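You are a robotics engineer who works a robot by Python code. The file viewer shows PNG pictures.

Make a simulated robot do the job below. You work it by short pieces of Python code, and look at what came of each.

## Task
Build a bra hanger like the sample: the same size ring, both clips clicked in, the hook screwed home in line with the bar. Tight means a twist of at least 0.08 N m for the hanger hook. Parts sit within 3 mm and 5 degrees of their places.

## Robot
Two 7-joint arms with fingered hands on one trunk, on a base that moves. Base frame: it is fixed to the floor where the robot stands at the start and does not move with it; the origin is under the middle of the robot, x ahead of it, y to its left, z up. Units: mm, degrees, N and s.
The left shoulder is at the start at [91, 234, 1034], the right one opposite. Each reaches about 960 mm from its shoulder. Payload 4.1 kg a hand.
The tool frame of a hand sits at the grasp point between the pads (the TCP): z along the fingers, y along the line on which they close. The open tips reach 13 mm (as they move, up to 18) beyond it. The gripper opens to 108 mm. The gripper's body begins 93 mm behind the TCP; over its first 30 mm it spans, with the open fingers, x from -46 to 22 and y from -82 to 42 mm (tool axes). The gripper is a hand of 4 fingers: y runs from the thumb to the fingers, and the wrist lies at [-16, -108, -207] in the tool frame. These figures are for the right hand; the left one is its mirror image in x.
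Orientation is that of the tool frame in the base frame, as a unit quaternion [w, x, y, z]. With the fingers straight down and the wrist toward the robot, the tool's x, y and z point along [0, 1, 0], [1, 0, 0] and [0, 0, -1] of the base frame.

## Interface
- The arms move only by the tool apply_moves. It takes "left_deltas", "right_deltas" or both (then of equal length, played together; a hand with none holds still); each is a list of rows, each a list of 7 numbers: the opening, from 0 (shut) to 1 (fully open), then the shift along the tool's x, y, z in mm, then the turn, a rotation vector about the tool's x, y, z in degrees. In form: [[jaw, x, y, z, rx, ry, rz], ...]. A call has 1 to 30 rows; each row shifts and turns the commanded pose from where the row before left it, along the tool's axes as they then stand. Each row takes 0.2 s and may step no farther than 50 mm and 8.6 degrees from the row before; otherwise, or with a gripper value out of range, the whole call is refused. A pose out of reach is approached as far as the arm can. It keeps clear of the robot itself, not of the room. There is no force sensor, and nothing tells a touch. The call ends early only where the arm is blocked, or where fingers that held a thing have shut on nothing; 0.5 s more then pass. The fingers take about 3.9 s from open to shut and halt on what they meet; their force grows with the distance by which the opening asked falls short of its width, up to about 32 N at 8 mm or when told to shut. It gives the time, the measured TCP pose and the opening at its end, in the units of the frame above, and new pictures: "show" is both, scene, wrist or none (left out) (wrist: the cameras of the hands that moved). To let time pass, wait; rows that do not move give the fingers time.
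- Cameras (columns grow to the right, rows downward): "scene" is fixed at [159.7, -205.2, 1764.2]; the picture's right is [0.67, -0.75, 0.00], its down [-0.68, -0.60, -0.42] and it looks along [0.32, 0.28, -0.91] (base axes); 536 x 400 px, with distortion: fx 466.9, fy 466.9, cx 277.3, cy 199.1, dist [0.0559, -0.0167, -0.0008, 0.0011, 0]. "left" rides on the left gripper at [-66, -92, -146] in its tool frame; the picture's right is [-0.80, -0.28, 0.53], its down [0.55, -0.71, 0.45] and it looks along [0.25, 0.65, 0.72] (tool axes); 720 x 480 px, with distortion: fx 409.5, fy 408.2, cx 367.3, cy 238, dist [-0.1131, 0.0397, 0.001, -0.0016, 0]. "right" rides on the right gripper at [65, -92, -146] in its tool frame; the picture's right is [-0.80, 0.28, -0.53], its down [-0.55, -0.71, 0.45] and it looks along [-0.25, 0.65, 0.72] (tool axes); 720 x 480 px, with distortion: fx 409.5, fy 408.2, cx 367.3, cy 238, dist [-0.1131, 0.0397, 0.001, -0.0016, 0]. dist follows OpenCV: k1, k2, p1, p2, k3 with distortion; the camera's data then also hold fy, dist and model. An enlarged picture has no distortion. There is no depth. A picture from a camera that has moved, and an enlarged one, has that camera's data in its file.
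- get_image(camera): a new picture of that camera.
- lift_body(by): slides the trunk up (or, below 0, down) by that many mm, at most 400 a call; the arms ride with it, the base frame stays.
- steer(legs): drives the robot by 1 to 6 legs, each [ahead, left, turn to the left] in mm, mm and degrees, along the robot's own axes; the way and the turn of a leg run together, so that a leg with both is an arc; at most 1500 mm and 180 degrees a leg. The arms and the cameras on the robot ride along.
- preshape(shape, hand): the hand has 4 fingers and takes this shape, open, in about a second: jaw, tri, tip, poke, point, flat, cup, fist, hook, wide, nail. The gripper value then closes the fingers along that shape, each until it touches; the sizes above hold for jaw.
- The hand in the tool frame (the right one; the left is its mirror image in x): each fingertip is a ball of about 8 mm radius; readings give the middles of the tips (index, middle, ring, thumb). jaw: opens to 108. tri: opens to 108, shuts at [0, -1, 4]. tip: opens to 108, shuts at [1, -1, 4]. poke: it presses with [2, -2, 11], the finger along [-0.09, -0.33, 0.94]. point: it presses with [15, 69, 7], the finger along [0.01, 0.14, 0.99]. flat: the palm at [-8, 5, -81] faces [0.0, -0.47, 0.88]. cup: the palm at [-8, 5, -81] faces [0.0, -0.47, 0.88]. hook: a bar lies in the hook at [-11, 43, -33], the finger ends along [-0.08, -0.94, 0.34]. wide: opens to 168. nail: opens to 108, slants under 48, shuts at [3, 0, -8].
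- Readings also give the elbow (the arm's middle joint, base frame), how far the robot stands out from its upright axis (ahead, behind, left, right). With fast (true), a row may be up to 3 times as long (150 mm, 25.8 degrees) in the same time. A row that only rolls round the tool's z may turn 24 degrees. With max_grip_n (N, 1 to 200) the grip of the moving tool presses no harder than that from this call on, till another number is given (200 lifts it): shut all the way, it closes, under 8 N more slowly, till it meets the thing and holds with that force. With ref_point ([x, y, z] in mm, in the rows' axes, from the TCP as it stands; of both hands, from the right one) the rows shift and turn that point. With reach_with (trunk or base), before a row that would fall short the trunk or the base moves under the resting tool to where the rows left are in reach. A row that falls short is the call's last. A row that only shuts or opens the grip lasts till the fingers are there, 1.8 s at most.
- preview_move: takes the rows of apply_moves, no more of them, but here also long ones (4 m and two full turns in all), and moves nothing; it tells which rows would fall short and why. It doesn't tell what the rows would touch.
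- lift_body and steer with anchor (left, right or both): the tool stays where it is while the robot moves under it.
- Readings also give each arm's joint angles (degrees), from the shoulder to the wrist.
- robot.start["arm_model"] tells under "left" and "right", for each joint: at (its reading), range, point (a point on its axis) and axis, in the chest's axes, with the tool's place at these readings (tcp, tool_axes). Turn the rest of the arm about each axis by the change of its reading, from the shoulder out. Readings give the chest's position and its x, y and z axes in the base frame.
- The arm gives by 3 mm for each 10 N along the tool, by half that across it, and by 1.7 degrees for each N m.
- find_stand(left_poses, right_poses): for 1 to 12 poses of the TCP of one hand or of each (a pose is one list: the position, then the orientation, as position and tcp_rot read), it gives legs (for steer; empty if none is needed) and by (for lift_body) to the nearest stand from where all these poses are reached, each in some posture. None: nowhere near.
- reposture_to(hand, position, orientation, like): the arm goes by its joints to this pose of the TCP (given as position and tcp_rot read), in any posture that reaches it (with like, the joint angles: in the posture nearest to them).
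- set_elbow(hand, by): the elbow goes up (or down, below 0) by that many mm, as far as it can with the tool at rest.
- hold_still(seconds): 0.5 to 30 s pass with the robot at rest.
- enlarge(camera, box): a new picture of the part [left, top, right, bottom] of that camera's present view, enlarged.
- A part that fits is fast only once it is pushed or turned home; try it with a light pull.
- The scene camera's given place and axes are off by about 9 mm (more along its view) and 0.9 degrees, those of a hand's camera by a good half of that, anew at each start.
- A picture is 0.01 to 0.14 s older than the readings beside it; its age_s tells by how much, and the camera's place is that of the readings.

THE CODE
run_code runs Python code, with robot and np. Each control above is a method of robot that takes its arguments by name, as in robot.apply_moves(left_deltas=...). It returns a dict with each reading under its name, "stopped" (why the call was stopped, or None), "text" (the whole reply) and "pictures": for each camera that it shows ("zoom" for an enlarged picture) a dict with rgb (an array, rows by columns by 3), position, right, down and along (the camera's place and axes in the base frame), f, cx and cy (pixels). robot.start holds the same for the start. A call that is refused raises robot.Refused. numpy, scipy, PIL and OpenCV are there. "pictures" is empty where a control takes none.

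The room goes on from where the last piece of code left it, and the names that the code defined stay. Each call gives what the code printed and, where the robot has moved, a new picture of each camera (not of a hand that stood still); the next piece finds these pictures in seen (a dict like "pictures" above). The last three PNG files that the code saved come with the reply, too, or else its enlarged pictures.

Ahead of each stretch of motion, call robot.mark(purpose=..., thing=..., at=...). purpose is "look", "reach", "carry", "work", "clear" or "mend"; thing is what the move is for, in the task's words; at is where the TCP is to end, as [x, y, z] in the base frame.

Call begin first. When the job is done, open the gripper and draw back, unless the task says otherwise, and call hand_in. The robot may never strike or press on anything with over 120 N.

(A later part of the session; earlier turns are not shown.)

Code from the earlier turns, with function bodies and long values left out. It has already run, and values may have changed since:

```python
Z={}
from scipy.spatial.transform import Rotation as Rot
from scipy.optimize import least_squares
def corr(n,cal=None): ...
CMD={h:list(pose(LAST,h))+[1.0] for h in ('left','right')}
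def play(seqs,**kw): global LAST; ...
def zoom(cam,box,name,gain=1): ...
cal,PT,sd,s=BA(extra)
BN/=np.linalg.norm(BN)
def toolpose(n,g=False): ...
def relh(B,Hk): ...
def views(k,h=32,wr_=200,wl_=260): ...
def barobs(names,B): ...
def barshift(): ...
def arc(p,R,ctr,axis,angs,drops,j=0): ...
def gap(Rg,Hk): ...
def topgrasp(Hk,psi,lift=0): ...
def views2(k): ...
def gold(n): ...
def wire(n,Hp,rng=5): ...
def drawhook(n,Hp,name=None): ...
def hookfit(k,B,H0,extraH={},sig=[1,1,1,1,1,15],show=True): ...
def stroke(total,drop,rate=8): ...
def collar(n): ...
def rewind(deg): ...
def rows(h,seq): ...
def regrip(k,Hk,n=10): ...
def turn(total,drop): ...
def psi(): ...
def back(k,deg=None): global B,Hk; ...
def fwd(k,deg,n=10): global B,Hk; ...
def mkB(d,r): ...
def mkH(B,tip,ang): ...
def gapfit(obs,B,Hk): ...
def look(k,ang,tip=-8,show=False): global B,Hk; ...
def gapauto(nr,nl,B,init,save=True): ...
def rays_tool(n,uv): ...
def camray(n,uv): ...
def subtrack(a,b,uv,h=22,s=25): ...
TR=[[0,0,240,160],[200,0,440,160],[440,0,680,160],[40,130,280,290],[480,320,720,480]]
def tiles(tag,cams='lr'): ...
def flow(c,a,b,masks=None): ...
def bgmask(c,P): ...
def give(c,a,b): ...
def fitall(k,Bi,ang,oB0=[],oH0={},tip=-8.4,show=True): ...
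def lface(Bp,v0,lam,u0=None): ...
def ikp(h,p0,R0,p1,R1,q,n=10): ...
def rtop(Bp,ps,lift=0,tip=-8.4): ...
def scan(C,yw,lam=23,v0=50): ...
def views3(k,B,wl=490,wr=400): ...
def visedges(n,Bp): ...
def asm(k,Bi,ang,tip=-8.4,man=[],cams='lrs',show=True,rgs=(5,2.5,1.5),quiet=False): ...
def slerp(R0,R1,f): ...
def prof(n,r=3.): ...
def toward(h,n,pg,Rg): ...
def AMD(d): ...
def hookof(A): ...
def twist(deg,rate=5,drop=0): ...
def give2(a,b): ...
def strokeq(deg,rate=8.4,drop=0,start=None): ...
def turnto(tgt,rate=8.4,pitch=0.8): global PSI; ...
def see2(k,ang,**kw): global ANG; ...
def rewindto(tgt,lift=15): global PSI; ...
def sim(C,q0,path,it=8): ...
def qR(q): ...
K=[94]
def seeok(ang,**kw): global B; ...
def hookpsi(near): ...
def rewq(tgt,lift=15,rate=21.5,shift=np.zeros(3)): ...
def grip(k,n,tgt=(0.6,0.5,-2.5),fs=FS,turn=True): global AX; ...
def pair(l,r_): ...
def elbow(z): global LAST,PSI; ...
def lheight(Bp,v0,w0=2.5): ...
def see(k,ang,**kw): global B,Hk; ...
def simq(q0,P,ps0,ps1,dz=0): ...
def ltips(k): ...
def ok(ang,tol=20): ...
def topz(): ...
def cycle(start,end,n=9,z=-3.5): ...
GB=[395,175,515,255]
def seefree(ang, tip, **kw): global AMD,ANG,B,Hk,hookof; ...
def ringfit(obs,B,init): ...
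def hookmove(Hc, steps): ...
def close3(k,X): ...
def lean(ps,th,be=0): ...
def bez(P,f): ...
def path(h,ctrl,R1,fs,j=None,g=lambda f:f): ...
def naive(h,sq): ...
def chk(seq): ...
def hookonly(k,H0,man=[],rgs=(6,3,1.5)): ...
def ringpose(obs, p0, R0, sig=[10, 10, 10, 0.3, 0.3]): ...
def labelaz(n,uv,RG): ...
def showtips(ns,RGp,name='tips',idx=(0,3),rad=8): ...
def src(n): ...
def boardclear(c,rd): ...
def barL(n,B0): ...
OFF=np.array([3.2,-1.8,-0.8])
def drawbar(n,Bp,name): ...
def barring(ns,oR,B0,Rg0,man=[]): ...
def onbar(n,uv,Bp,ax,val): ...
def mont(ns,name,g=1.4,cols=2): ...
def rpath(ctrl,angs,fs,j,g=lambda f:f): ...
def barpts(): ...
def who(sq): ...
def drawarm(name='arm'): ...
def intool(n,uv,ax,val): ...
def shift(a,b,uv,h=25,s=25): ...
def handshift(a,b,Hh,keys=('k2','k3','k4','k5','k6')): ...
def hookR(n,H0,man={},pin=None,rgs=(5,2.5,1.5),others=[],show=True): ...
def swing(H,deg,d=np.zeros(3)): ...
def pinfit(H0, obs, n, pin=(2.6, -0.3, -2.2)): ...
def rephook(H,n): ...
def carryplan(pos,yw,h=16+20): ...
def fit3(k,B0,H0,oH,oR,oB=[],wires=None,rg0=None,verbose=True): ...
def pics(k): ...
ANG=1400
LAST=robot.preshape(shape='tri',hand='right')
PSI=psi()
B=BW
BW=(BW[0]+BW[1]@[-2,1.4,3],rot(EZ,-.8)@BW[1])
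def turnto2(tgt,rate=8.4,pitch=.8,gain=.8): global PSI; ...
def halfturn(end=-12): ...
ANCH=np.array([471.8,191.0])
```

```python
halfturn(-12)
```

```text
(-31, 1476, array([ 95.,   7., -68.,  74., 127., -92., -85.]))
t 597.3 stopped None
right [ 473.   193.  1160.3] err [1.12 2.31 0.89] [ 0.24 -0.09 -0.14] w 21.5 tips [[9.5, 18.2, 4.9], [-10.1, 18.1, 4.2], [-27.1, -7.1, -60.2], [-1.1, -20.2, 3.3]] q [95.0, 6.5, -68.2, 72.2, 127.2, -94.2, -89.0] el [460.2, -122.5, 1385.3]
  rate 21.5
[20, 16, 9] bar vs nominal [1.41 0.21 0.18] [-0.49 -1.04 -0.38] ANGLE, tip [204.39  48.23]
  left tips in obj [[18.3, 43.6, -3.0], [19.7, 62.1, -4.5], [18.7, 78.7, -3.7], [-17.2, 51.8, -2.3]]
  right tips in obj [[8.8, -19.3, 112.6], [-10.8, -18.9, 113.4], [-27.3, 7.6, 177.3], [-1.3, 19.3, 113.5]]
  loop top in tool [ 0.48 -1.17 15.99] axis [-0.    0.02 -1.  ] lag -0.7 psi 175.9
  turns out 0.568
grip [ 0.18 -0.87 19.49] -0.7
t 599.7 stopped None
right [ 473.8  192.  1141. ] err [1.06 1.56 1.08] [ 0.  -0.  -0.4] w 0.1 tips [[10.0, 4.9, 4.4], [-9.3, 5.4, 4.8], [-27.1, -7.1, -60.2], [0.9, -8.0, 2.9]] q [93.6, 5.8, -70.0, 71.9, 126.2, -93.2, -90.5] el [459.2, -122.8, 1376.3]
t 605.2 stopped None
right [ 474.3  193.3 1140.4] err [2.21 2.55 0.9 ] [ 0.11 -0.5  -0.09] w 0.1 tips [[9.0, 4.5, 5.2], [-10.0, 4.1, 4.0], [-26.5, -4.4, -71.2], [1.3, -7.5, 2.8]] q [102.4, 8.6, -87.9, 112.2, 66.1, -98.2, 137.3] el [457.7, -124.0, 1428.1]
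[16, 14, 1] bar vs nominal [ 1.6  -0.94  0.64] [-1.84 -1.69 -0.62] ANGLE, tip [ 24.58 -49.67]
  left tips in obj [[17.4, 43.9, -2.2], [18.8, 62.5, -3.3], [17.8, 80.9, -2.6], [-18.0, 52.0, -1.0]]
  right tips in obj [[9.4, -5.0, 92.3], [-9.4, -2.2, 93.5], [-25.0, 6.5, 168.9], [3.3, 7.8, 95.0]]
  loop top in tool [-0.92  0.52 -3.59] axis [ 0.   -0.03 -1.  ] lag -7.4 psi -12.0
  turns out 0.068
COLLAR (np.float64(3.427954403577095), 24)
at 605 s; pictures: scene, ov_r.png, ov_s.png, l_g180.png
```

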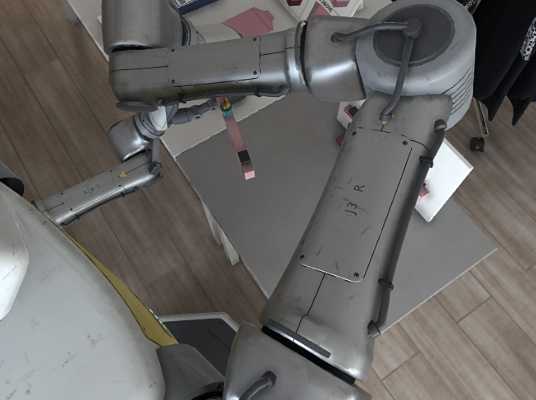

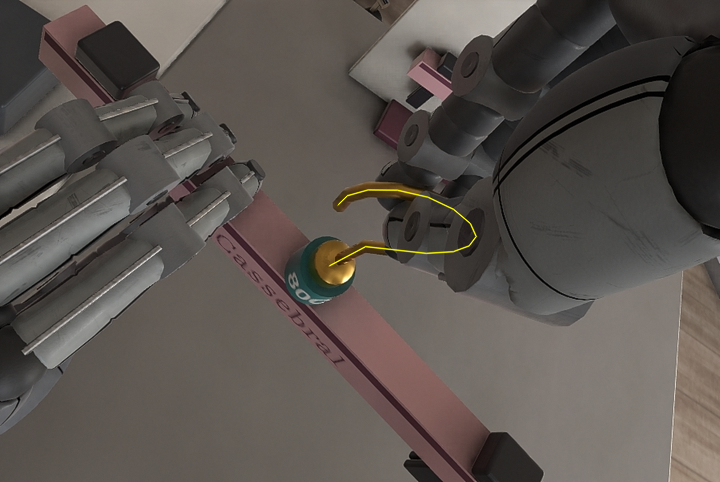

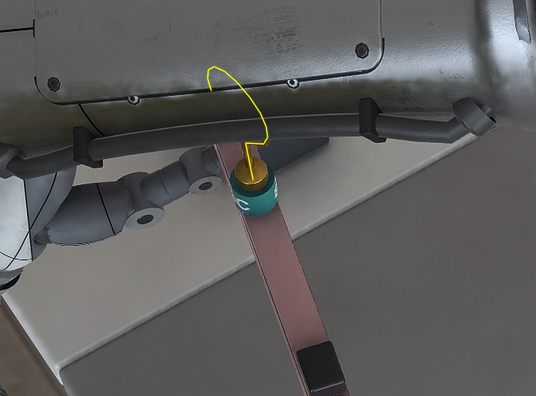

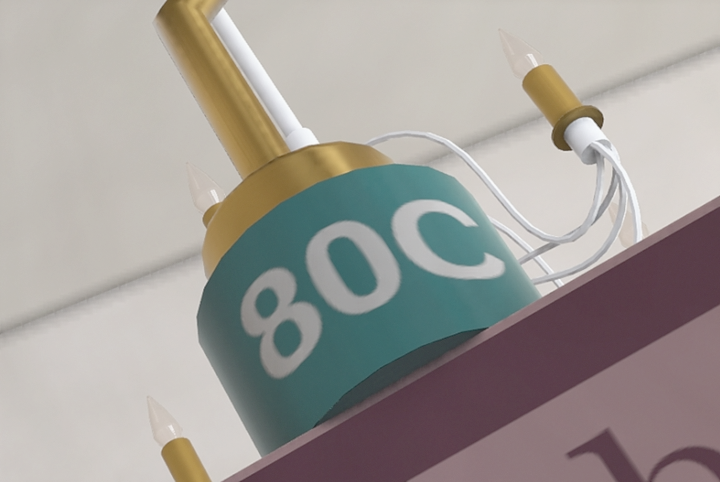

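```python
m=simq(LAST['right_joint angles'],CMD['right'][0],psi(),hookpsi(175),20);print(m);assert m[0]<-14
robot.mark(purpose='reach',thing='hanger hook',at=[float(x) for x in CMD['right'][0]+OFF])
rewindto(hookpsi(175),15-topz());seeok(ANG,show=False)
TL=[[400,240,640,400],[480,150,720,310],[290,340,500,480],[480,320,720,480],[20,0,260,160]];tiles('F0','l')
Z['l_full']=robot.get_image(camera='left')['pictures']['left']
grip(K[0]-1,17,(0.3,-0.3,-4));seeok(ANG);tiles('F1','l')
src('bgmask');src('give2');print(TR);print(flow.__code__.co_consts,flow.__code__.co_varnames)
mont(['l_full']+['l_tF1_%d'%i for i in range(5)],'m1',1.2)
```

```text
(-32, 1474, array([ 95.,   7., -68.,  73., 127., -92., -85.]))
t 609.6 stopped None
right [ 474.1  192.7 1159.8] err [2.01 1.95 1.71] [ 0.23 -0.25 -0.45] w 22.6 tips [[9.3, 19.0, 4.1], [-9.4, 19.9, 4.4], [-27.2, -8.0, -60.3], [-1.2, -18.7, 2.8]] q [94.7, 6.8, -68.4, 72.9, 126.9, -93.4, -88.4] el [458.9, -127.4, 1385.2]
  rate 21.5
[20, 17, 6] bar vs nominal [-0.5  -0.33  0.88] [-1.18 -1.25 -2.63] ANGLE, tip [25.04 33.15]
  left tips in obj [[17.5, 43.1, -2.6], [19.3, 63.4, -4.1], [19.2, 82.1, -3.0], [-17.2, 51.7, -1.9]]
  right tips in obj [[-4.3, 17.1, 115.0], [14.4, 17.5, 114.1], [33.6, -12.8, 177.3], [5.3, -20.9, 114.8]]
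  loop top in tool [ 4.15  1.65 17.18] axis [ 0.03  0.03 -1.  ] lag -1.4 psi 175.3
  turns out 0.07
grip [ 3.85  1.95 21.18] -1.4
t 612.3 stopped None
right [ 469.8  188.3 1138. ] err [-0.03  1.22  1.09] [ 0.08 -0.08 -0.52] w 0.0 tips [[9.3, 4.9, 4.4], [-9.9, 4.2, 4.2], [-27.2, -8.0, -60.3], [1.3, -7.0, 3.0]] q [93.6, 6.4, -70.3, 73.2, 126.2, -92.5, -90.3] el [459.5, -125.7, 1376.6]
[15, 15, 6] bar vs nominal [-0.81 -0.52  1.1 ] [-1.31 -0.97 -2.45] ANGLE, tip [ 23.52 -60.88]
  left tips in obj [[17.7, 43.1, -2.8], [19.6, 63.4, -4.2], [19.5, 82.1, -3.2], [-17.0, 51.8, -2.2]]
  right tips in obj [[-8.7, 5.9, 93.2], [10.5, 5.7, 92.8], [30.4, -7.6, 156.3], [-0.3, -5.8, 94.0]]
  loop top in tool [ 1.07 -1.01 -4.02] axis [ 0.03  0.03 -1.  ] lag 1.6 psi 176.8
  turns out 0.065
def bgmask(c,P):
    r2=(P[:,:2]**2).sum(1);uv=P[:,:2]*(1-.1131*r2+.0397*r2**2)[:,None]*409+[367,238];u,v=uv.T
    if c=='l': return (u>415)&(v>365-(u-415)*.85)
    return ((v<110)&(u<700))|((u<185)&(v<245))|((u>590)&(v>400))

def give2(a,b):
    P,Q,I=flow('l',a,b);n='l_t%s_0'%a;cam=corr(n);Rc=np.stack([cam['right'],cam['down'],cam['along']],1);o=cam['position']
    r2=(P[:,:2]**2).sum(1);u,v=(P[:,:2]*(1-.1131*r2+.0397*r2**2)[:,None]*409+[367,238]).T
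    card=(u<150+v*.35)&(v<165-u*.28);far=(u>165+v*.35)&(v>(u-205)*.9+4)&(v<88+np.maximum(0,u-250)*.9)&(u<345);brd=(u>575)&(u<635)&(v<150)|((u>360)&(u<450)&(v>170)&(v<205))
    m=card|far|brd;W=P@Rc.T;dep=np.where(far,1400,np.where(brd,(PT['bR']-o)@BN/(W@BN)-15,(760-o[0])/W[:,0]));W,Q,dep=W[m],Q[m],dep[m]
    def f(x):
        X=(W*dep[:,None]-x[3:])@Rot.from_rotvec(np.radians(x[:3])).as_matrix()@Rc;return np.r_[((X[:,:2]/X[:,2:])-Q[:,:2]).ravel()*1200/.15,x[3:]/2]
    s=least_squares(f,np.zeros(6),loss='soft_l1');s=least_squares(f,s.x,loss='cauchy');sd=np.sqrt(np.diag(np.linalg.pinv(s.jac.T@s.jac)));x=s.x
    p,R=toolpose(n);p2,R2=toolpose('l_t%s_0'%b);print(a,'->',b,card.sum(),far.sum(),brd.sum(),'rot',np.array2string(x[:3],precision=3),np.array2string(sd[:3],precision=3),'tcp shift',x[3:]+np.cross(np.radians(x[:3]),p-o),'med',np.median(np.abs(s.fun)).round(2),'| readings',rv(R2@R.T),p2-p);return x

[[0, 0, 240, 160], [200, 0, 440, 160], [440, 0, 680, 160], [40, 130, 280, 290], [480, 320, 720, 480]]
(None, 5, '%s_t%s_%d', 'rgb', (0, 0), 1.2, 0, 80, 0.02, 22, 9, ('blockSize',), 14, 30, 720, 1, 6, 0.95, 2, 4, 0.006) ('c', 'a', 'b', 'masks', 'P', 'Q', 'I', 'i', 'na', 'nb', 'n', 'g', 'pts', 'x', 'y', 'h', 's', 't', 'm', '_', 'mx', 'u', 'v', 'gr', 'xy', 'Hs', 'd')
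at 612 s; pictures: scene, right, left, ov_r.png, ov_s.png, m1.png
```

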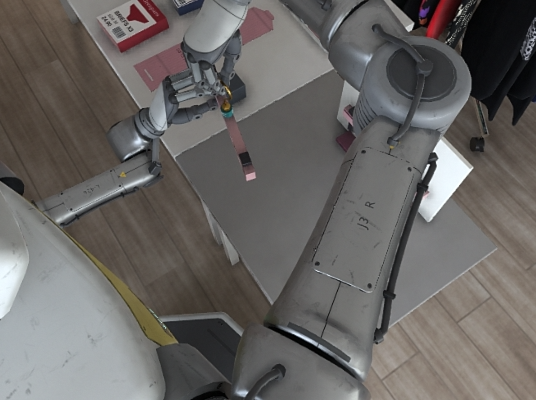

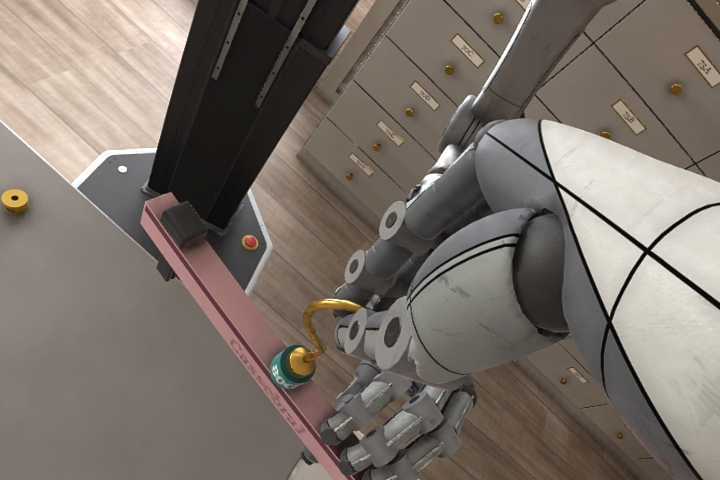

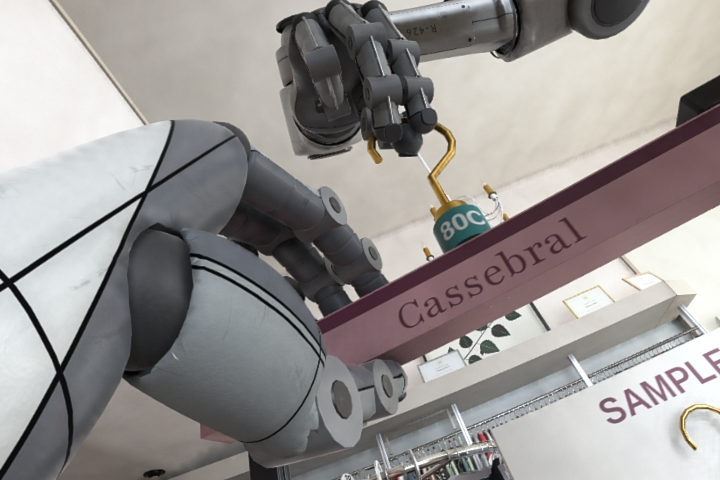

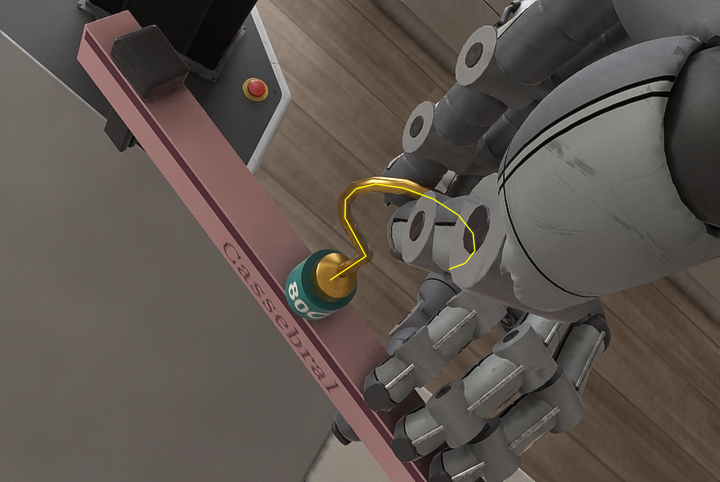

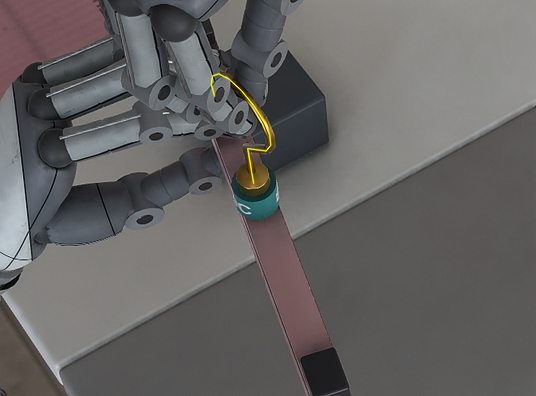

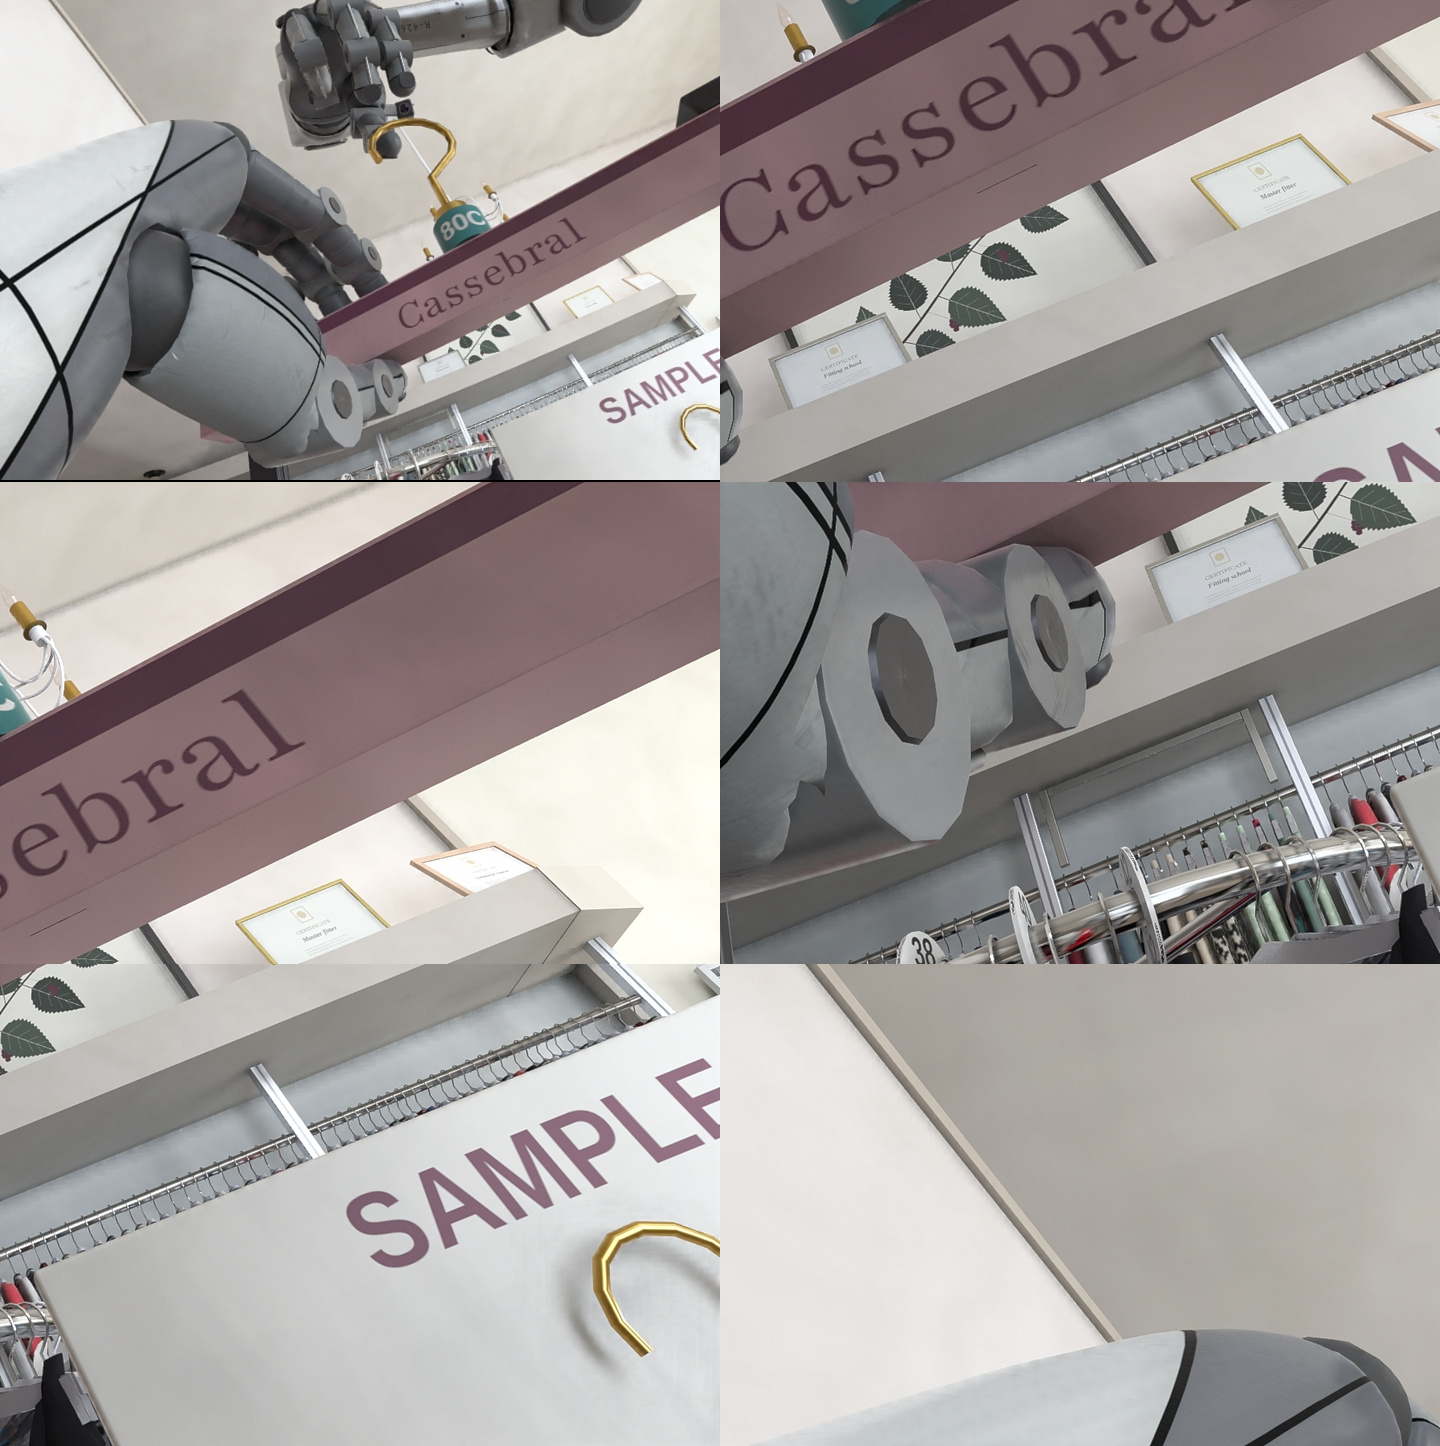

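```python
def give3(a,b):
    P,Q,I=flow('l',a,b);n='l_t%s_0'%a;cam=corr(n);Rc=np.stack([cam['right'],cam['down'],cam['along']],1);o=cam['position']
    r2=(P[:,:2]**2).sum(1);u,v=(P[:,:2]*(1-.1131*r2+.0397*r2**2)[:,None]*409+[367,238]).T
    edge=v-(431-(u-494)*.44);bd=(edge>8)&(u>520);m=((u>415)&(v>366-(u-415)*.50)&(edge<-7))|bd|((v>440)&(u>350)&(u<485))
    W=P@Rc.T;dep=np.where(bd,(PT['bR']-o)@BN/(W@BN),np.where(v>440,1800,3000.));W,Q,dep=W[m],Q[m],dep[m]
    def f(x):
        X=(W*dep[:,None]-x[3:])@Rot.from_rotvec(np.radians(x[:3])).as_matrix()@Rc;return np.r_[((X[:,:2]/X[:,2:])-Q[:,:2]).ravel()*1200/.15,x[3:]/2]
    s=least_squares(f,np.zeros(6),loss='soft_l1');s=least_squares(f,s.x,loss='cauchy');sd=np.sqrt(np.diag(np.linalg.pinv(s.jac.T@s.jac)));x=s.x
    p,R=toolpose(n);print('GIVE',a,'->',b,m.sum(),bd.sum(),'rot(u,v,w)',np.array2string(BW[1].T@x[:3],precision=3),np.array2string(sd[:3],precision=3),'tcp shift(u,v,w)',BW[1].T@(x[3:]+np.cross(np.radians(x[:3]),p-o)),'=> %.3f Nm'%(-x[2]/1.7));return x
give3('F0','F1')
robot.mark(purpose='work',thing='hanger hook',at=[float(x) for x in CMD['right'][0]+OFF])
turnto(147,6);seeok(2);tiles('F2','l');give3('F0','F2');zoom('left',GB,'l_g%d'%(K[0]-1),1.5);print('COLLAR',collar('l_g%d'%(K[0]-1)))
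```

```text
GIVE F0 -> F1 109 24 rot(u,v,w) [0.002 0.023 0.027] [0.003 0.002 0.002] tcp shift(u,v,w) [ 0.16 -0.12 -0.18] => -0.001 Nm
t 614.2 stopped None
right [ 471.4  188.3 1137.3] err [1.37 1.12 0.45] [-0.21  0.15 -0.18] w 0.0 tips [[9.0, 1.1, 2.7], [-9.4, 3.2, 3.1], [-28.1, -4.6, -71.2], [1.4, -2.3, 2.0]] q [92.0, 15.5, -73.0, 86.5, 124.0, -71.2, -63.7] el [476.4, -183.7, 1381.3]
[15, 14, 6] bar vs nominal [ 1.03 -1.37  2.69] [-2.8  -1.17 -2.42] ANGLE, tip [14.6  87.96]
  left tips in obj [[18.4, 45.1, -3.5], [19.1, 63.0, -3.8], [19.2, 81.7, -2.3], [-17.5, 51.6, -1.9]]
  right tips in obj [[-8.6, 2.5, 92.3], [9.5, -1.0, 91.0], [28.3, -16.1, 164.2], [-2.4, -3.0, 92.6]]
  loop top in tool [ 0.48  1.39 -6.61] axis [ 0.05  0.01 -1.  ] lag -17.6 psi 147.0
  turns out 0.041
GIVE F0 -> F2 109 24 rot(u,v,w) [-0.176 -0.093 -0.169] [0.003 0.002 0.002] tcp shift(u,v,w) [ 1.28 -0.85 -0.25] => 0.104 Nm
COLLAR (np.float64(3.4949855406756467), 24)
at 614 s; pictures: scene, right, left, ov_r.png, ov_s.png, l_g183.png
```

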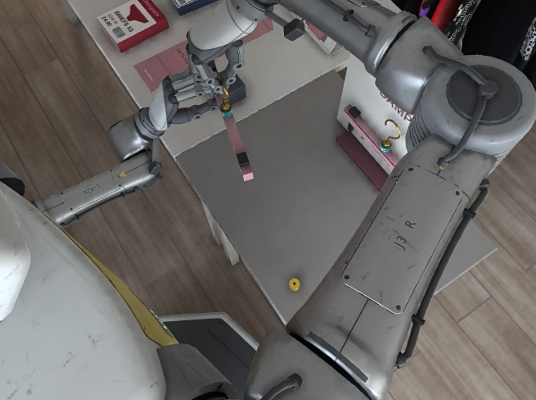

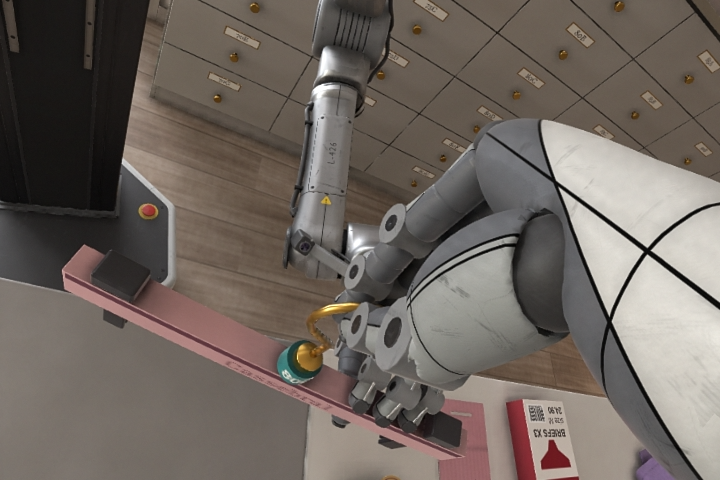

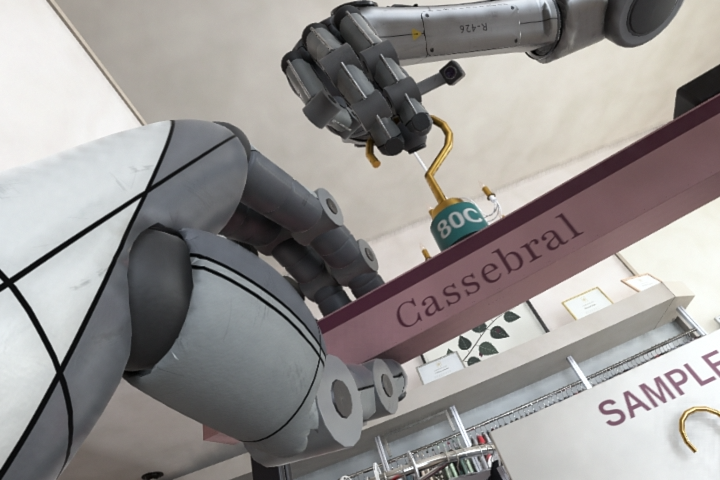

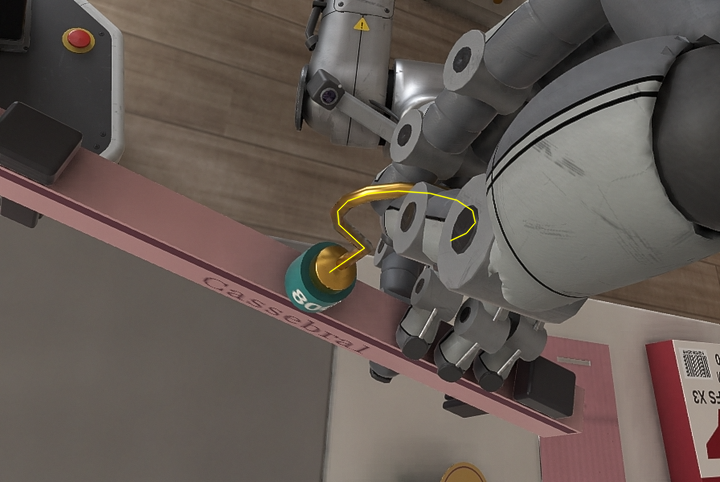

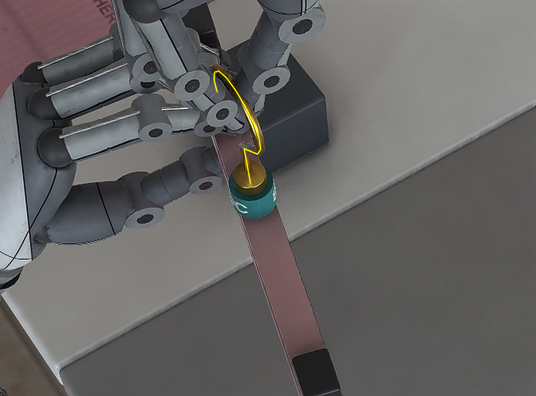

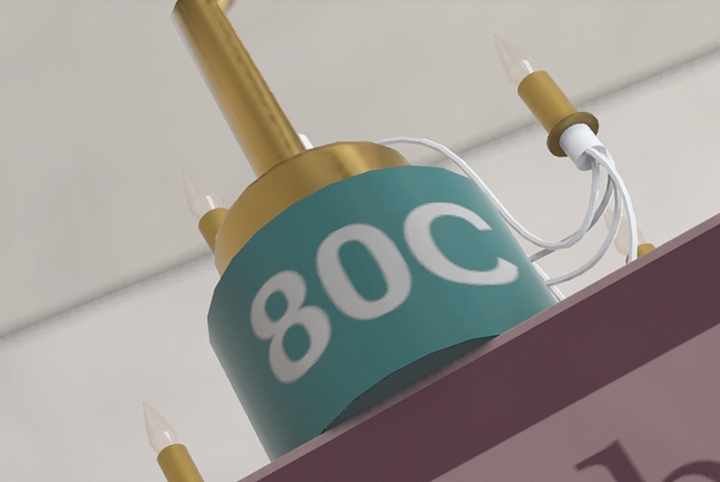

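```python
def step(deg,tag,sh=np.zeros(3)):
    global PSI
    sq=strokeq(deg,3,0);n=len(sq);sq=[(p_+np.array(sh)*(i+1)/n,R_,j_) for i,(p_,R_,j_) in enumerate(sq)];play({'right':sq});PSI=psi()
    seeok(ANG-1);tiles(tag,'l');give3('F0',tag)
step(6,'F3',BW[1]@[-1.2,0,0])
```

```text
t 615.5 stopped None
right [ 472.6  190.3 1135.6] err [ 2.53  3.11 -0.05] [ 0.   -0.   -0.18] w 0.0 tips [[9.0, 1.1, 2.7], [-8.3, 3.4, 4.2], [-28.1, -4.6, -71.2], [1.4, -2.3, 2.0]] q [92.5, 17.3, -74.8, 89.5, 122.9, -66.0, -58.1] el [474.4, -199.3, 1388.0]
[16, 14, 6] bar vs nominal [-0.17 -1.57  3.5 ] [-3.69 -1.24 -2.28] ANGLE, tip [  10.99 -751.75]
  left tips in obj [[18.5, 45.0, -3.8], [19.2, 62.9, -3.8], [19.3, 81.5, -2.0], [-17.5, 51.6, -2.0]]
  right tips in obj [[-9.0, 1.9, 92.1], [8.0, -1.4, 89.8], [27.4, -17.1, 164.0], [-2.9, -3.8, 92.4]]
  loop top in tool [ 0.29  2.27 -6.85] axis [ 0.05  0.01 -1.  ] lag -18.8 psi 141.0
  turns out 0.031
GIVE F0 -> F3 112 24 rot(u,v,w) [-0.18  -0.058 -0.108] [0.003 0.002 0.002] tcp shift(u,v,w) [ 0.58 -0.51 -0.19] => 0.106 Nm
at 615 s; pictures: scene, right, left, ov_l.png, ov_r.png, ov_s.png
```

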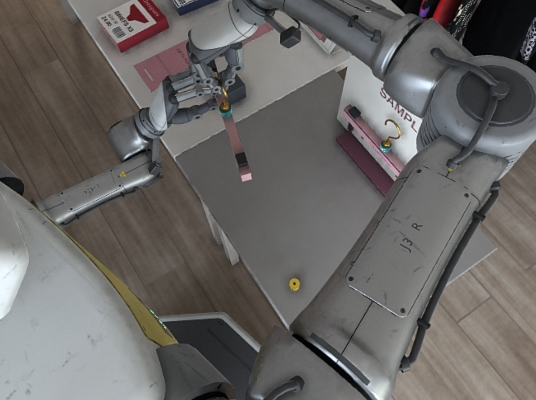

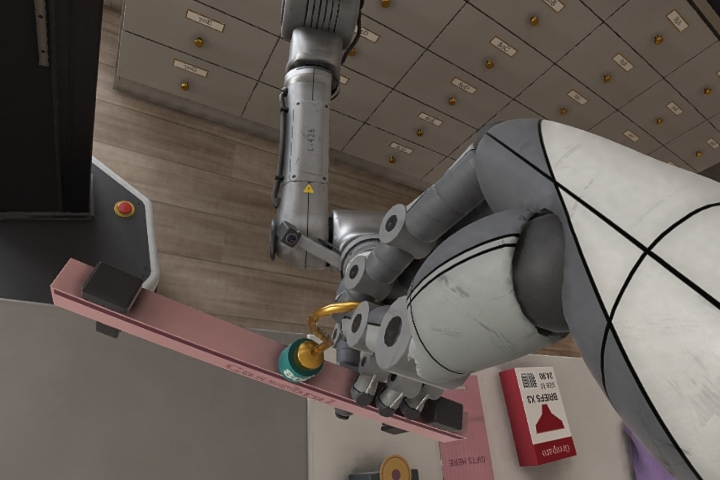

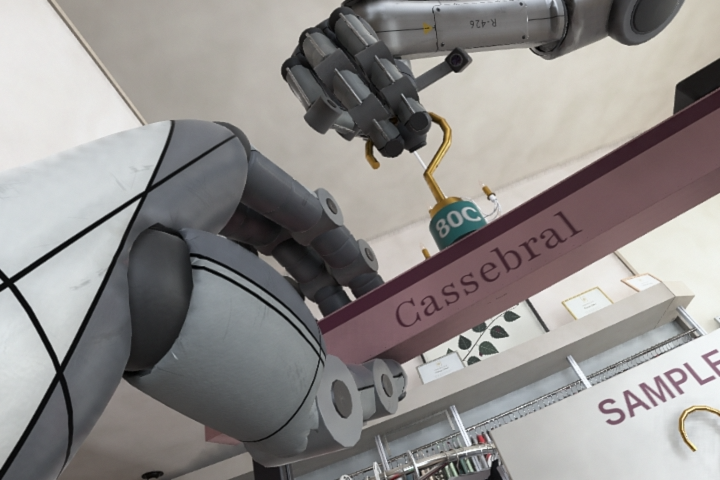

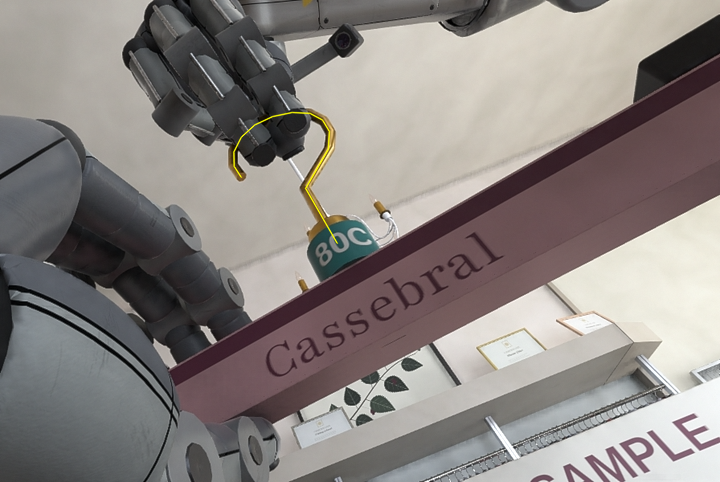

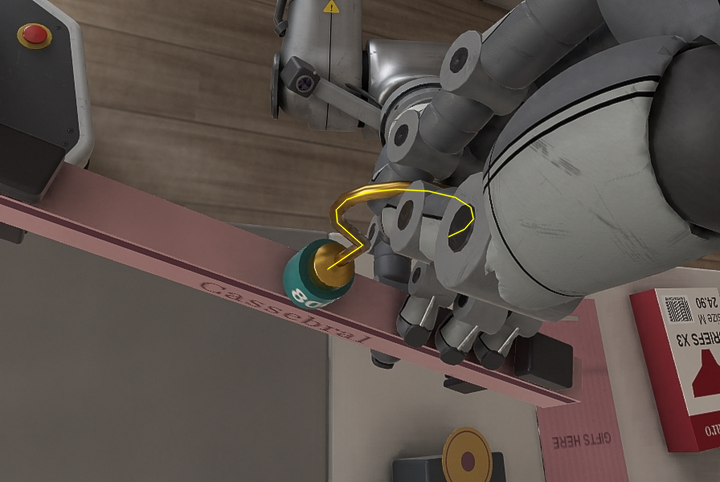

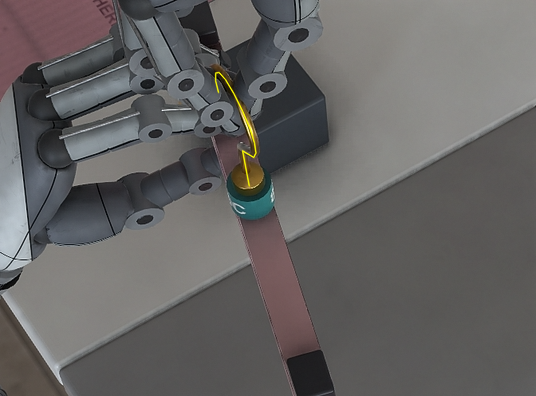

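```python
step(8,'F4',BW[1]@[-1.0,0,0])
```

```text
t 617.0 stopped None
right [ 472.7  189.3 1136. ] err [2.57 2.11 1.35] [-0.28 -0.23 -0.08] w 0.0 tips [[9.0, 1.5, 3.2], [-8.3, 3.4, 4.2], [-28.1, -4.6, -71.2], [1.4, -2.3, 2.0]] q [92.9, 19.6, -76.6, 93.8, 120.1, -59.5, -49.1] el [475.6, -215.3, 1393.9]
[16, 12, 6] bar vs nominal [-1.05 -2.17  3.98] [-4.49 -0.7  -2.25] ANGLE, tip [   5.69 -738.82]
  left tips in obj [[18.4, 45.0, -3.6], [19.1, 62.9, -3.4], [19.2, 81.5, -1.4], [-17.5, 51.6, -2.0]]
  right tips in obj [[-9.4, 2.4, 91.5], [7.4, -2.0, 89.6], [26.9, -17.0, 164.0], [-3.6, -3.9, 92.3]]
  loop top in tool [-0.11  2.49 -6.99] axis [ 0.05 -0.01 -1.  ] lag -20.7 psi 133.0
  turns out 0.016
GIVE F0 -> F4 112 24 rot(u,v,w) [-0.2    0.008 -0.11 ] [0.003 0.002 0.002] tcp shift(u,v,w) [ 0.51 -0.44 -0.26] => 0.118 Nm
at 617 s; pictures: scene, right, ov_l.png, ov_r.png, ov_s.png
```

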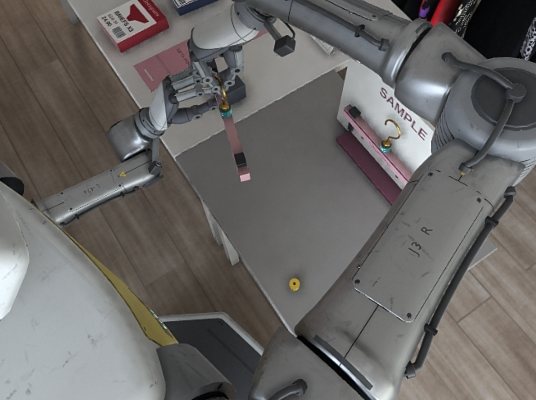

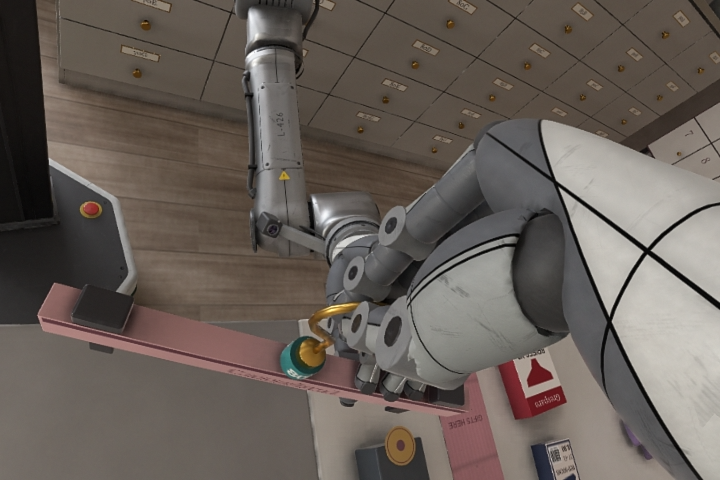

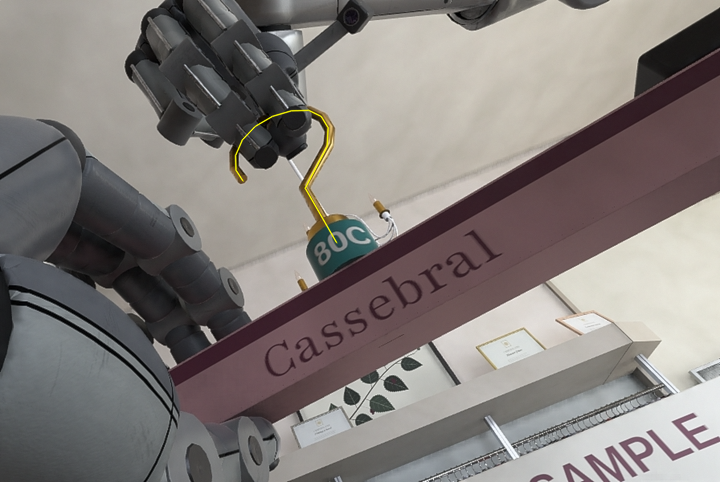

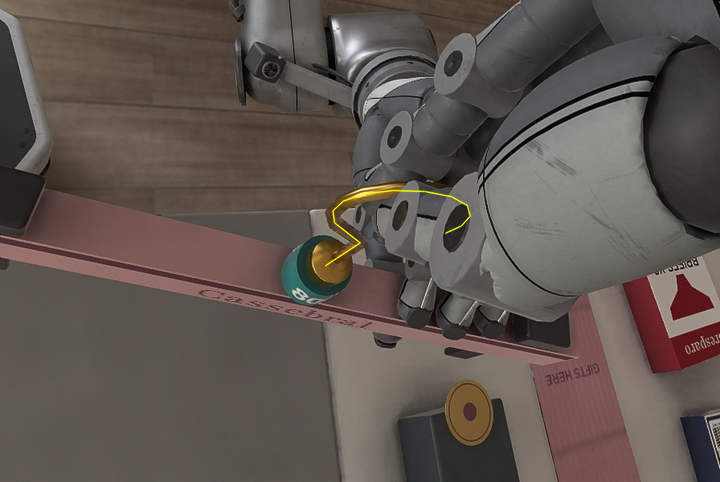

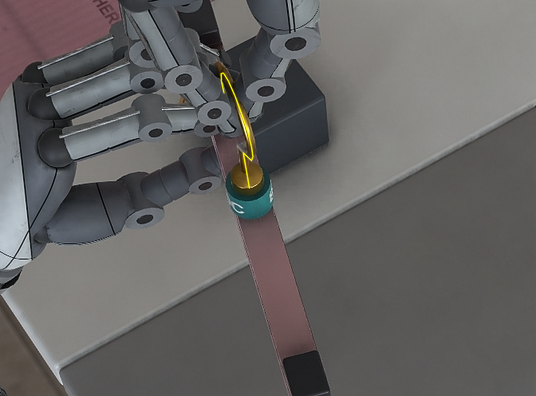

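```python
step(8.5,'F5',BW[1]@[-0.6,0,0])
```

```text
t 619.2 stopped None
right [ 472.5  188.5 1136.5] err [2.31 1.32 2.45] [ 0.21 -0.29  0.05] w 0.0 tips [[8.5, 3.5, 4.1], [-10.4, 2.0, 3.5], [-28.1, -4.6, -71.2], [1.4, -2.3, 2.0]] q [94.6, 22.3, -79.7, 98.4, 117.1, -51.7, -39.5] el [474.4, -223.3, 1413.4]
[14, 1, 8] bar vs nominal [ 2.94 -1.53  3.48] [-5.76 -0.65 -0.94] ANGLE, tip [ -1.39 250.46]
  left tips in obj [[17.5, 44.7, -2.6], [17.8, 61.8, -1.8], [18.9, 81.2, 0.4], [-17.6, 52.1, -1.0]]
  right tips in obj [[-9.4, 11.7, 90.0], [7.8, 3.7, 90.2], [22.7, -10.3, 164.5], [-4.8, 3.8, 91.9]]
  loop top in tool [-4.24 -4.01 -7.46] axis [ 0.02  0.02 -1.  ] lag -20.4 psi 124.5
  turns out -0.004
GIVE F0 -> F5 110 24 rot(u,v,w) [-0.22   0.048  0.044] [0.004 0.002 0.002] tcp shift(u,v,w) [ 0.88 -0.4  -0.42] => 0.129 Nm
at 619 s; pictures: scene, right, left, ov_l.png, ov_r.png, ov_s.png
```

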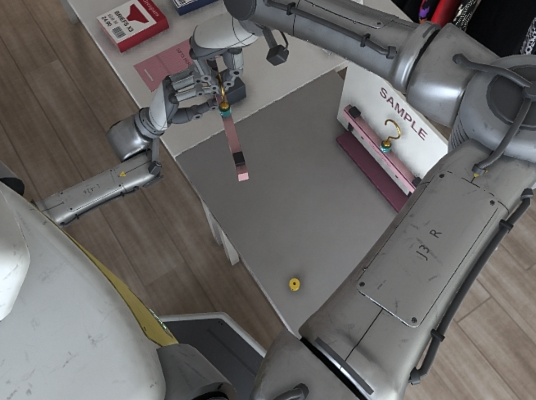

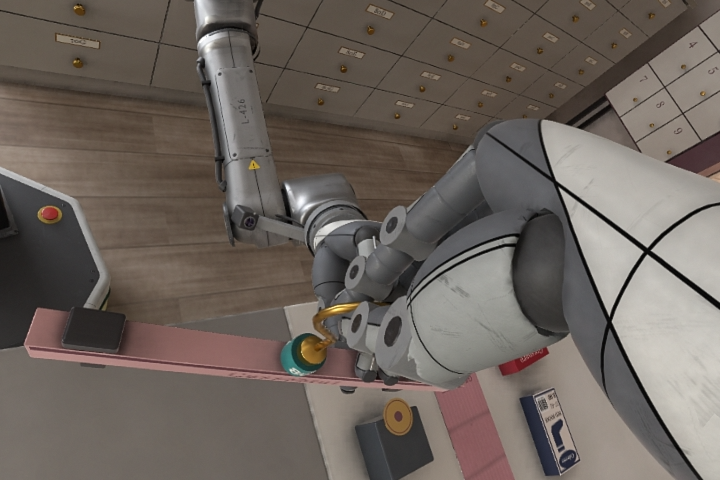

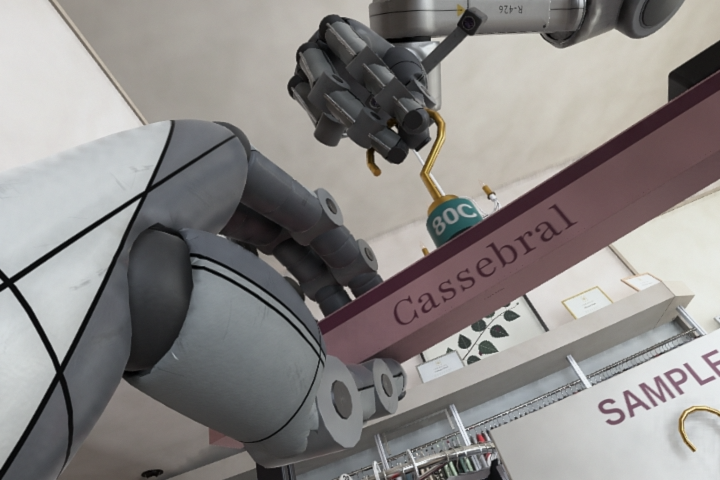

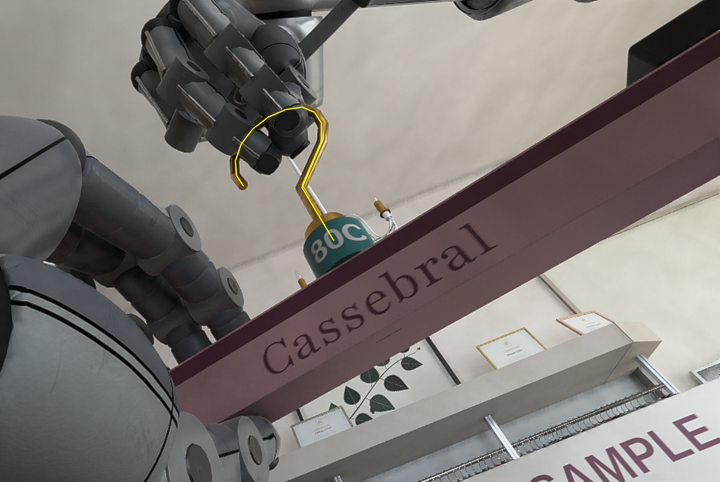

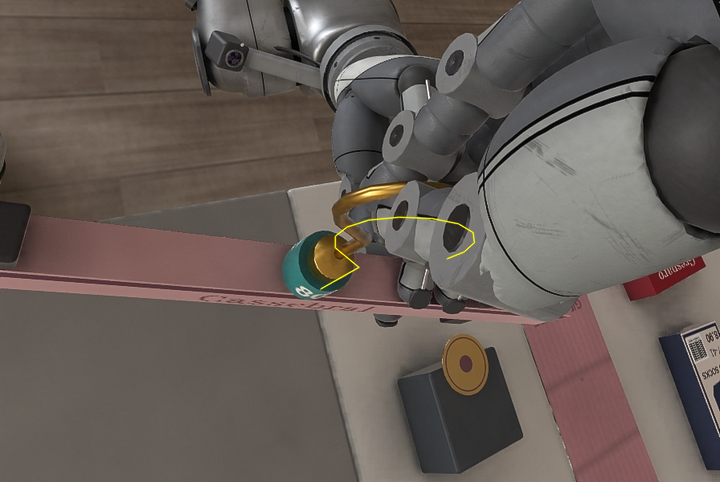

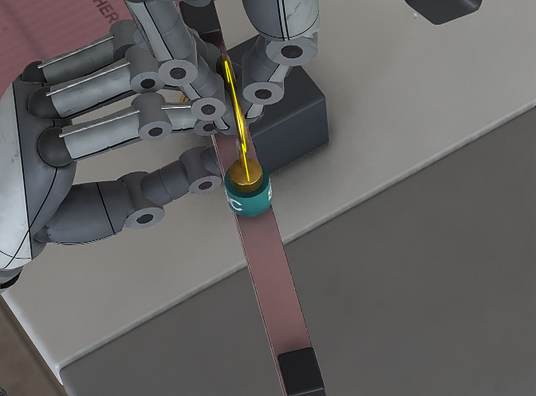

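```python
def seeB(ang,B0,**kw):
    global B
    B=B0;see2(K[0],ang,quiet=False,**kw);K[0]+=1
Bi=(BW[0]+BW[1]@[1,-2,4.2],BW[1]@Rot.from_rotvec(np.radians([-5.5,-.7,-1.2])).as_matrix())
seeB(0,Bi);zoom('left',GB,'l_g%d'%(K[0]-1),1.5);print('COLLAR',collar('l_g%d'%(K[0]-1)))
```

```text
resid s_187 ('k6', 'k7') [0.64]
  resid s_187 ('k7', 'k8') [0.61]
  resid s_187 ('k10', 'end') [0.55]
  groups {'l[345.9 263.7 946.6]': array([-0.09,  0.03,  0.02, -0.74,  0.54, -2.95]), 'r[ 469.4   76.1 1281.6]': array([-0.14, -0.16, -0.07, -0.45, -0.8 , -0.89])}
[14, 7, 8] bar vs nominal [ 0.34 -0.48  4.73] [-5.46  0.2  -0.88] ANGLE, tip [-2.03 -2.61]
  left tips in obj [[18.1, 44.7, -3.4], [18.4, 61.8, -2.6], [19.4, 81.2, -0.5], [-17.1, 52.1, -2.0]]
  right tips in obj [[-10.3, 3.7, 89.6], [6.9, -4.3, 90.1], [21.9, -16.0, 164.8], [-5.6, -4.2, 91.8]]
  loop top in tool [-2.36  3.51 -7.53] axis [ 0.01 -0.01 -1.  ] lag -20.5 psi 124.5
  turns out -0.006
COLLAR (np.float64(3.2132228607999975), 24)
at 619 s; pictures: ov_r.png, ov_s.png, l_g187.png
```

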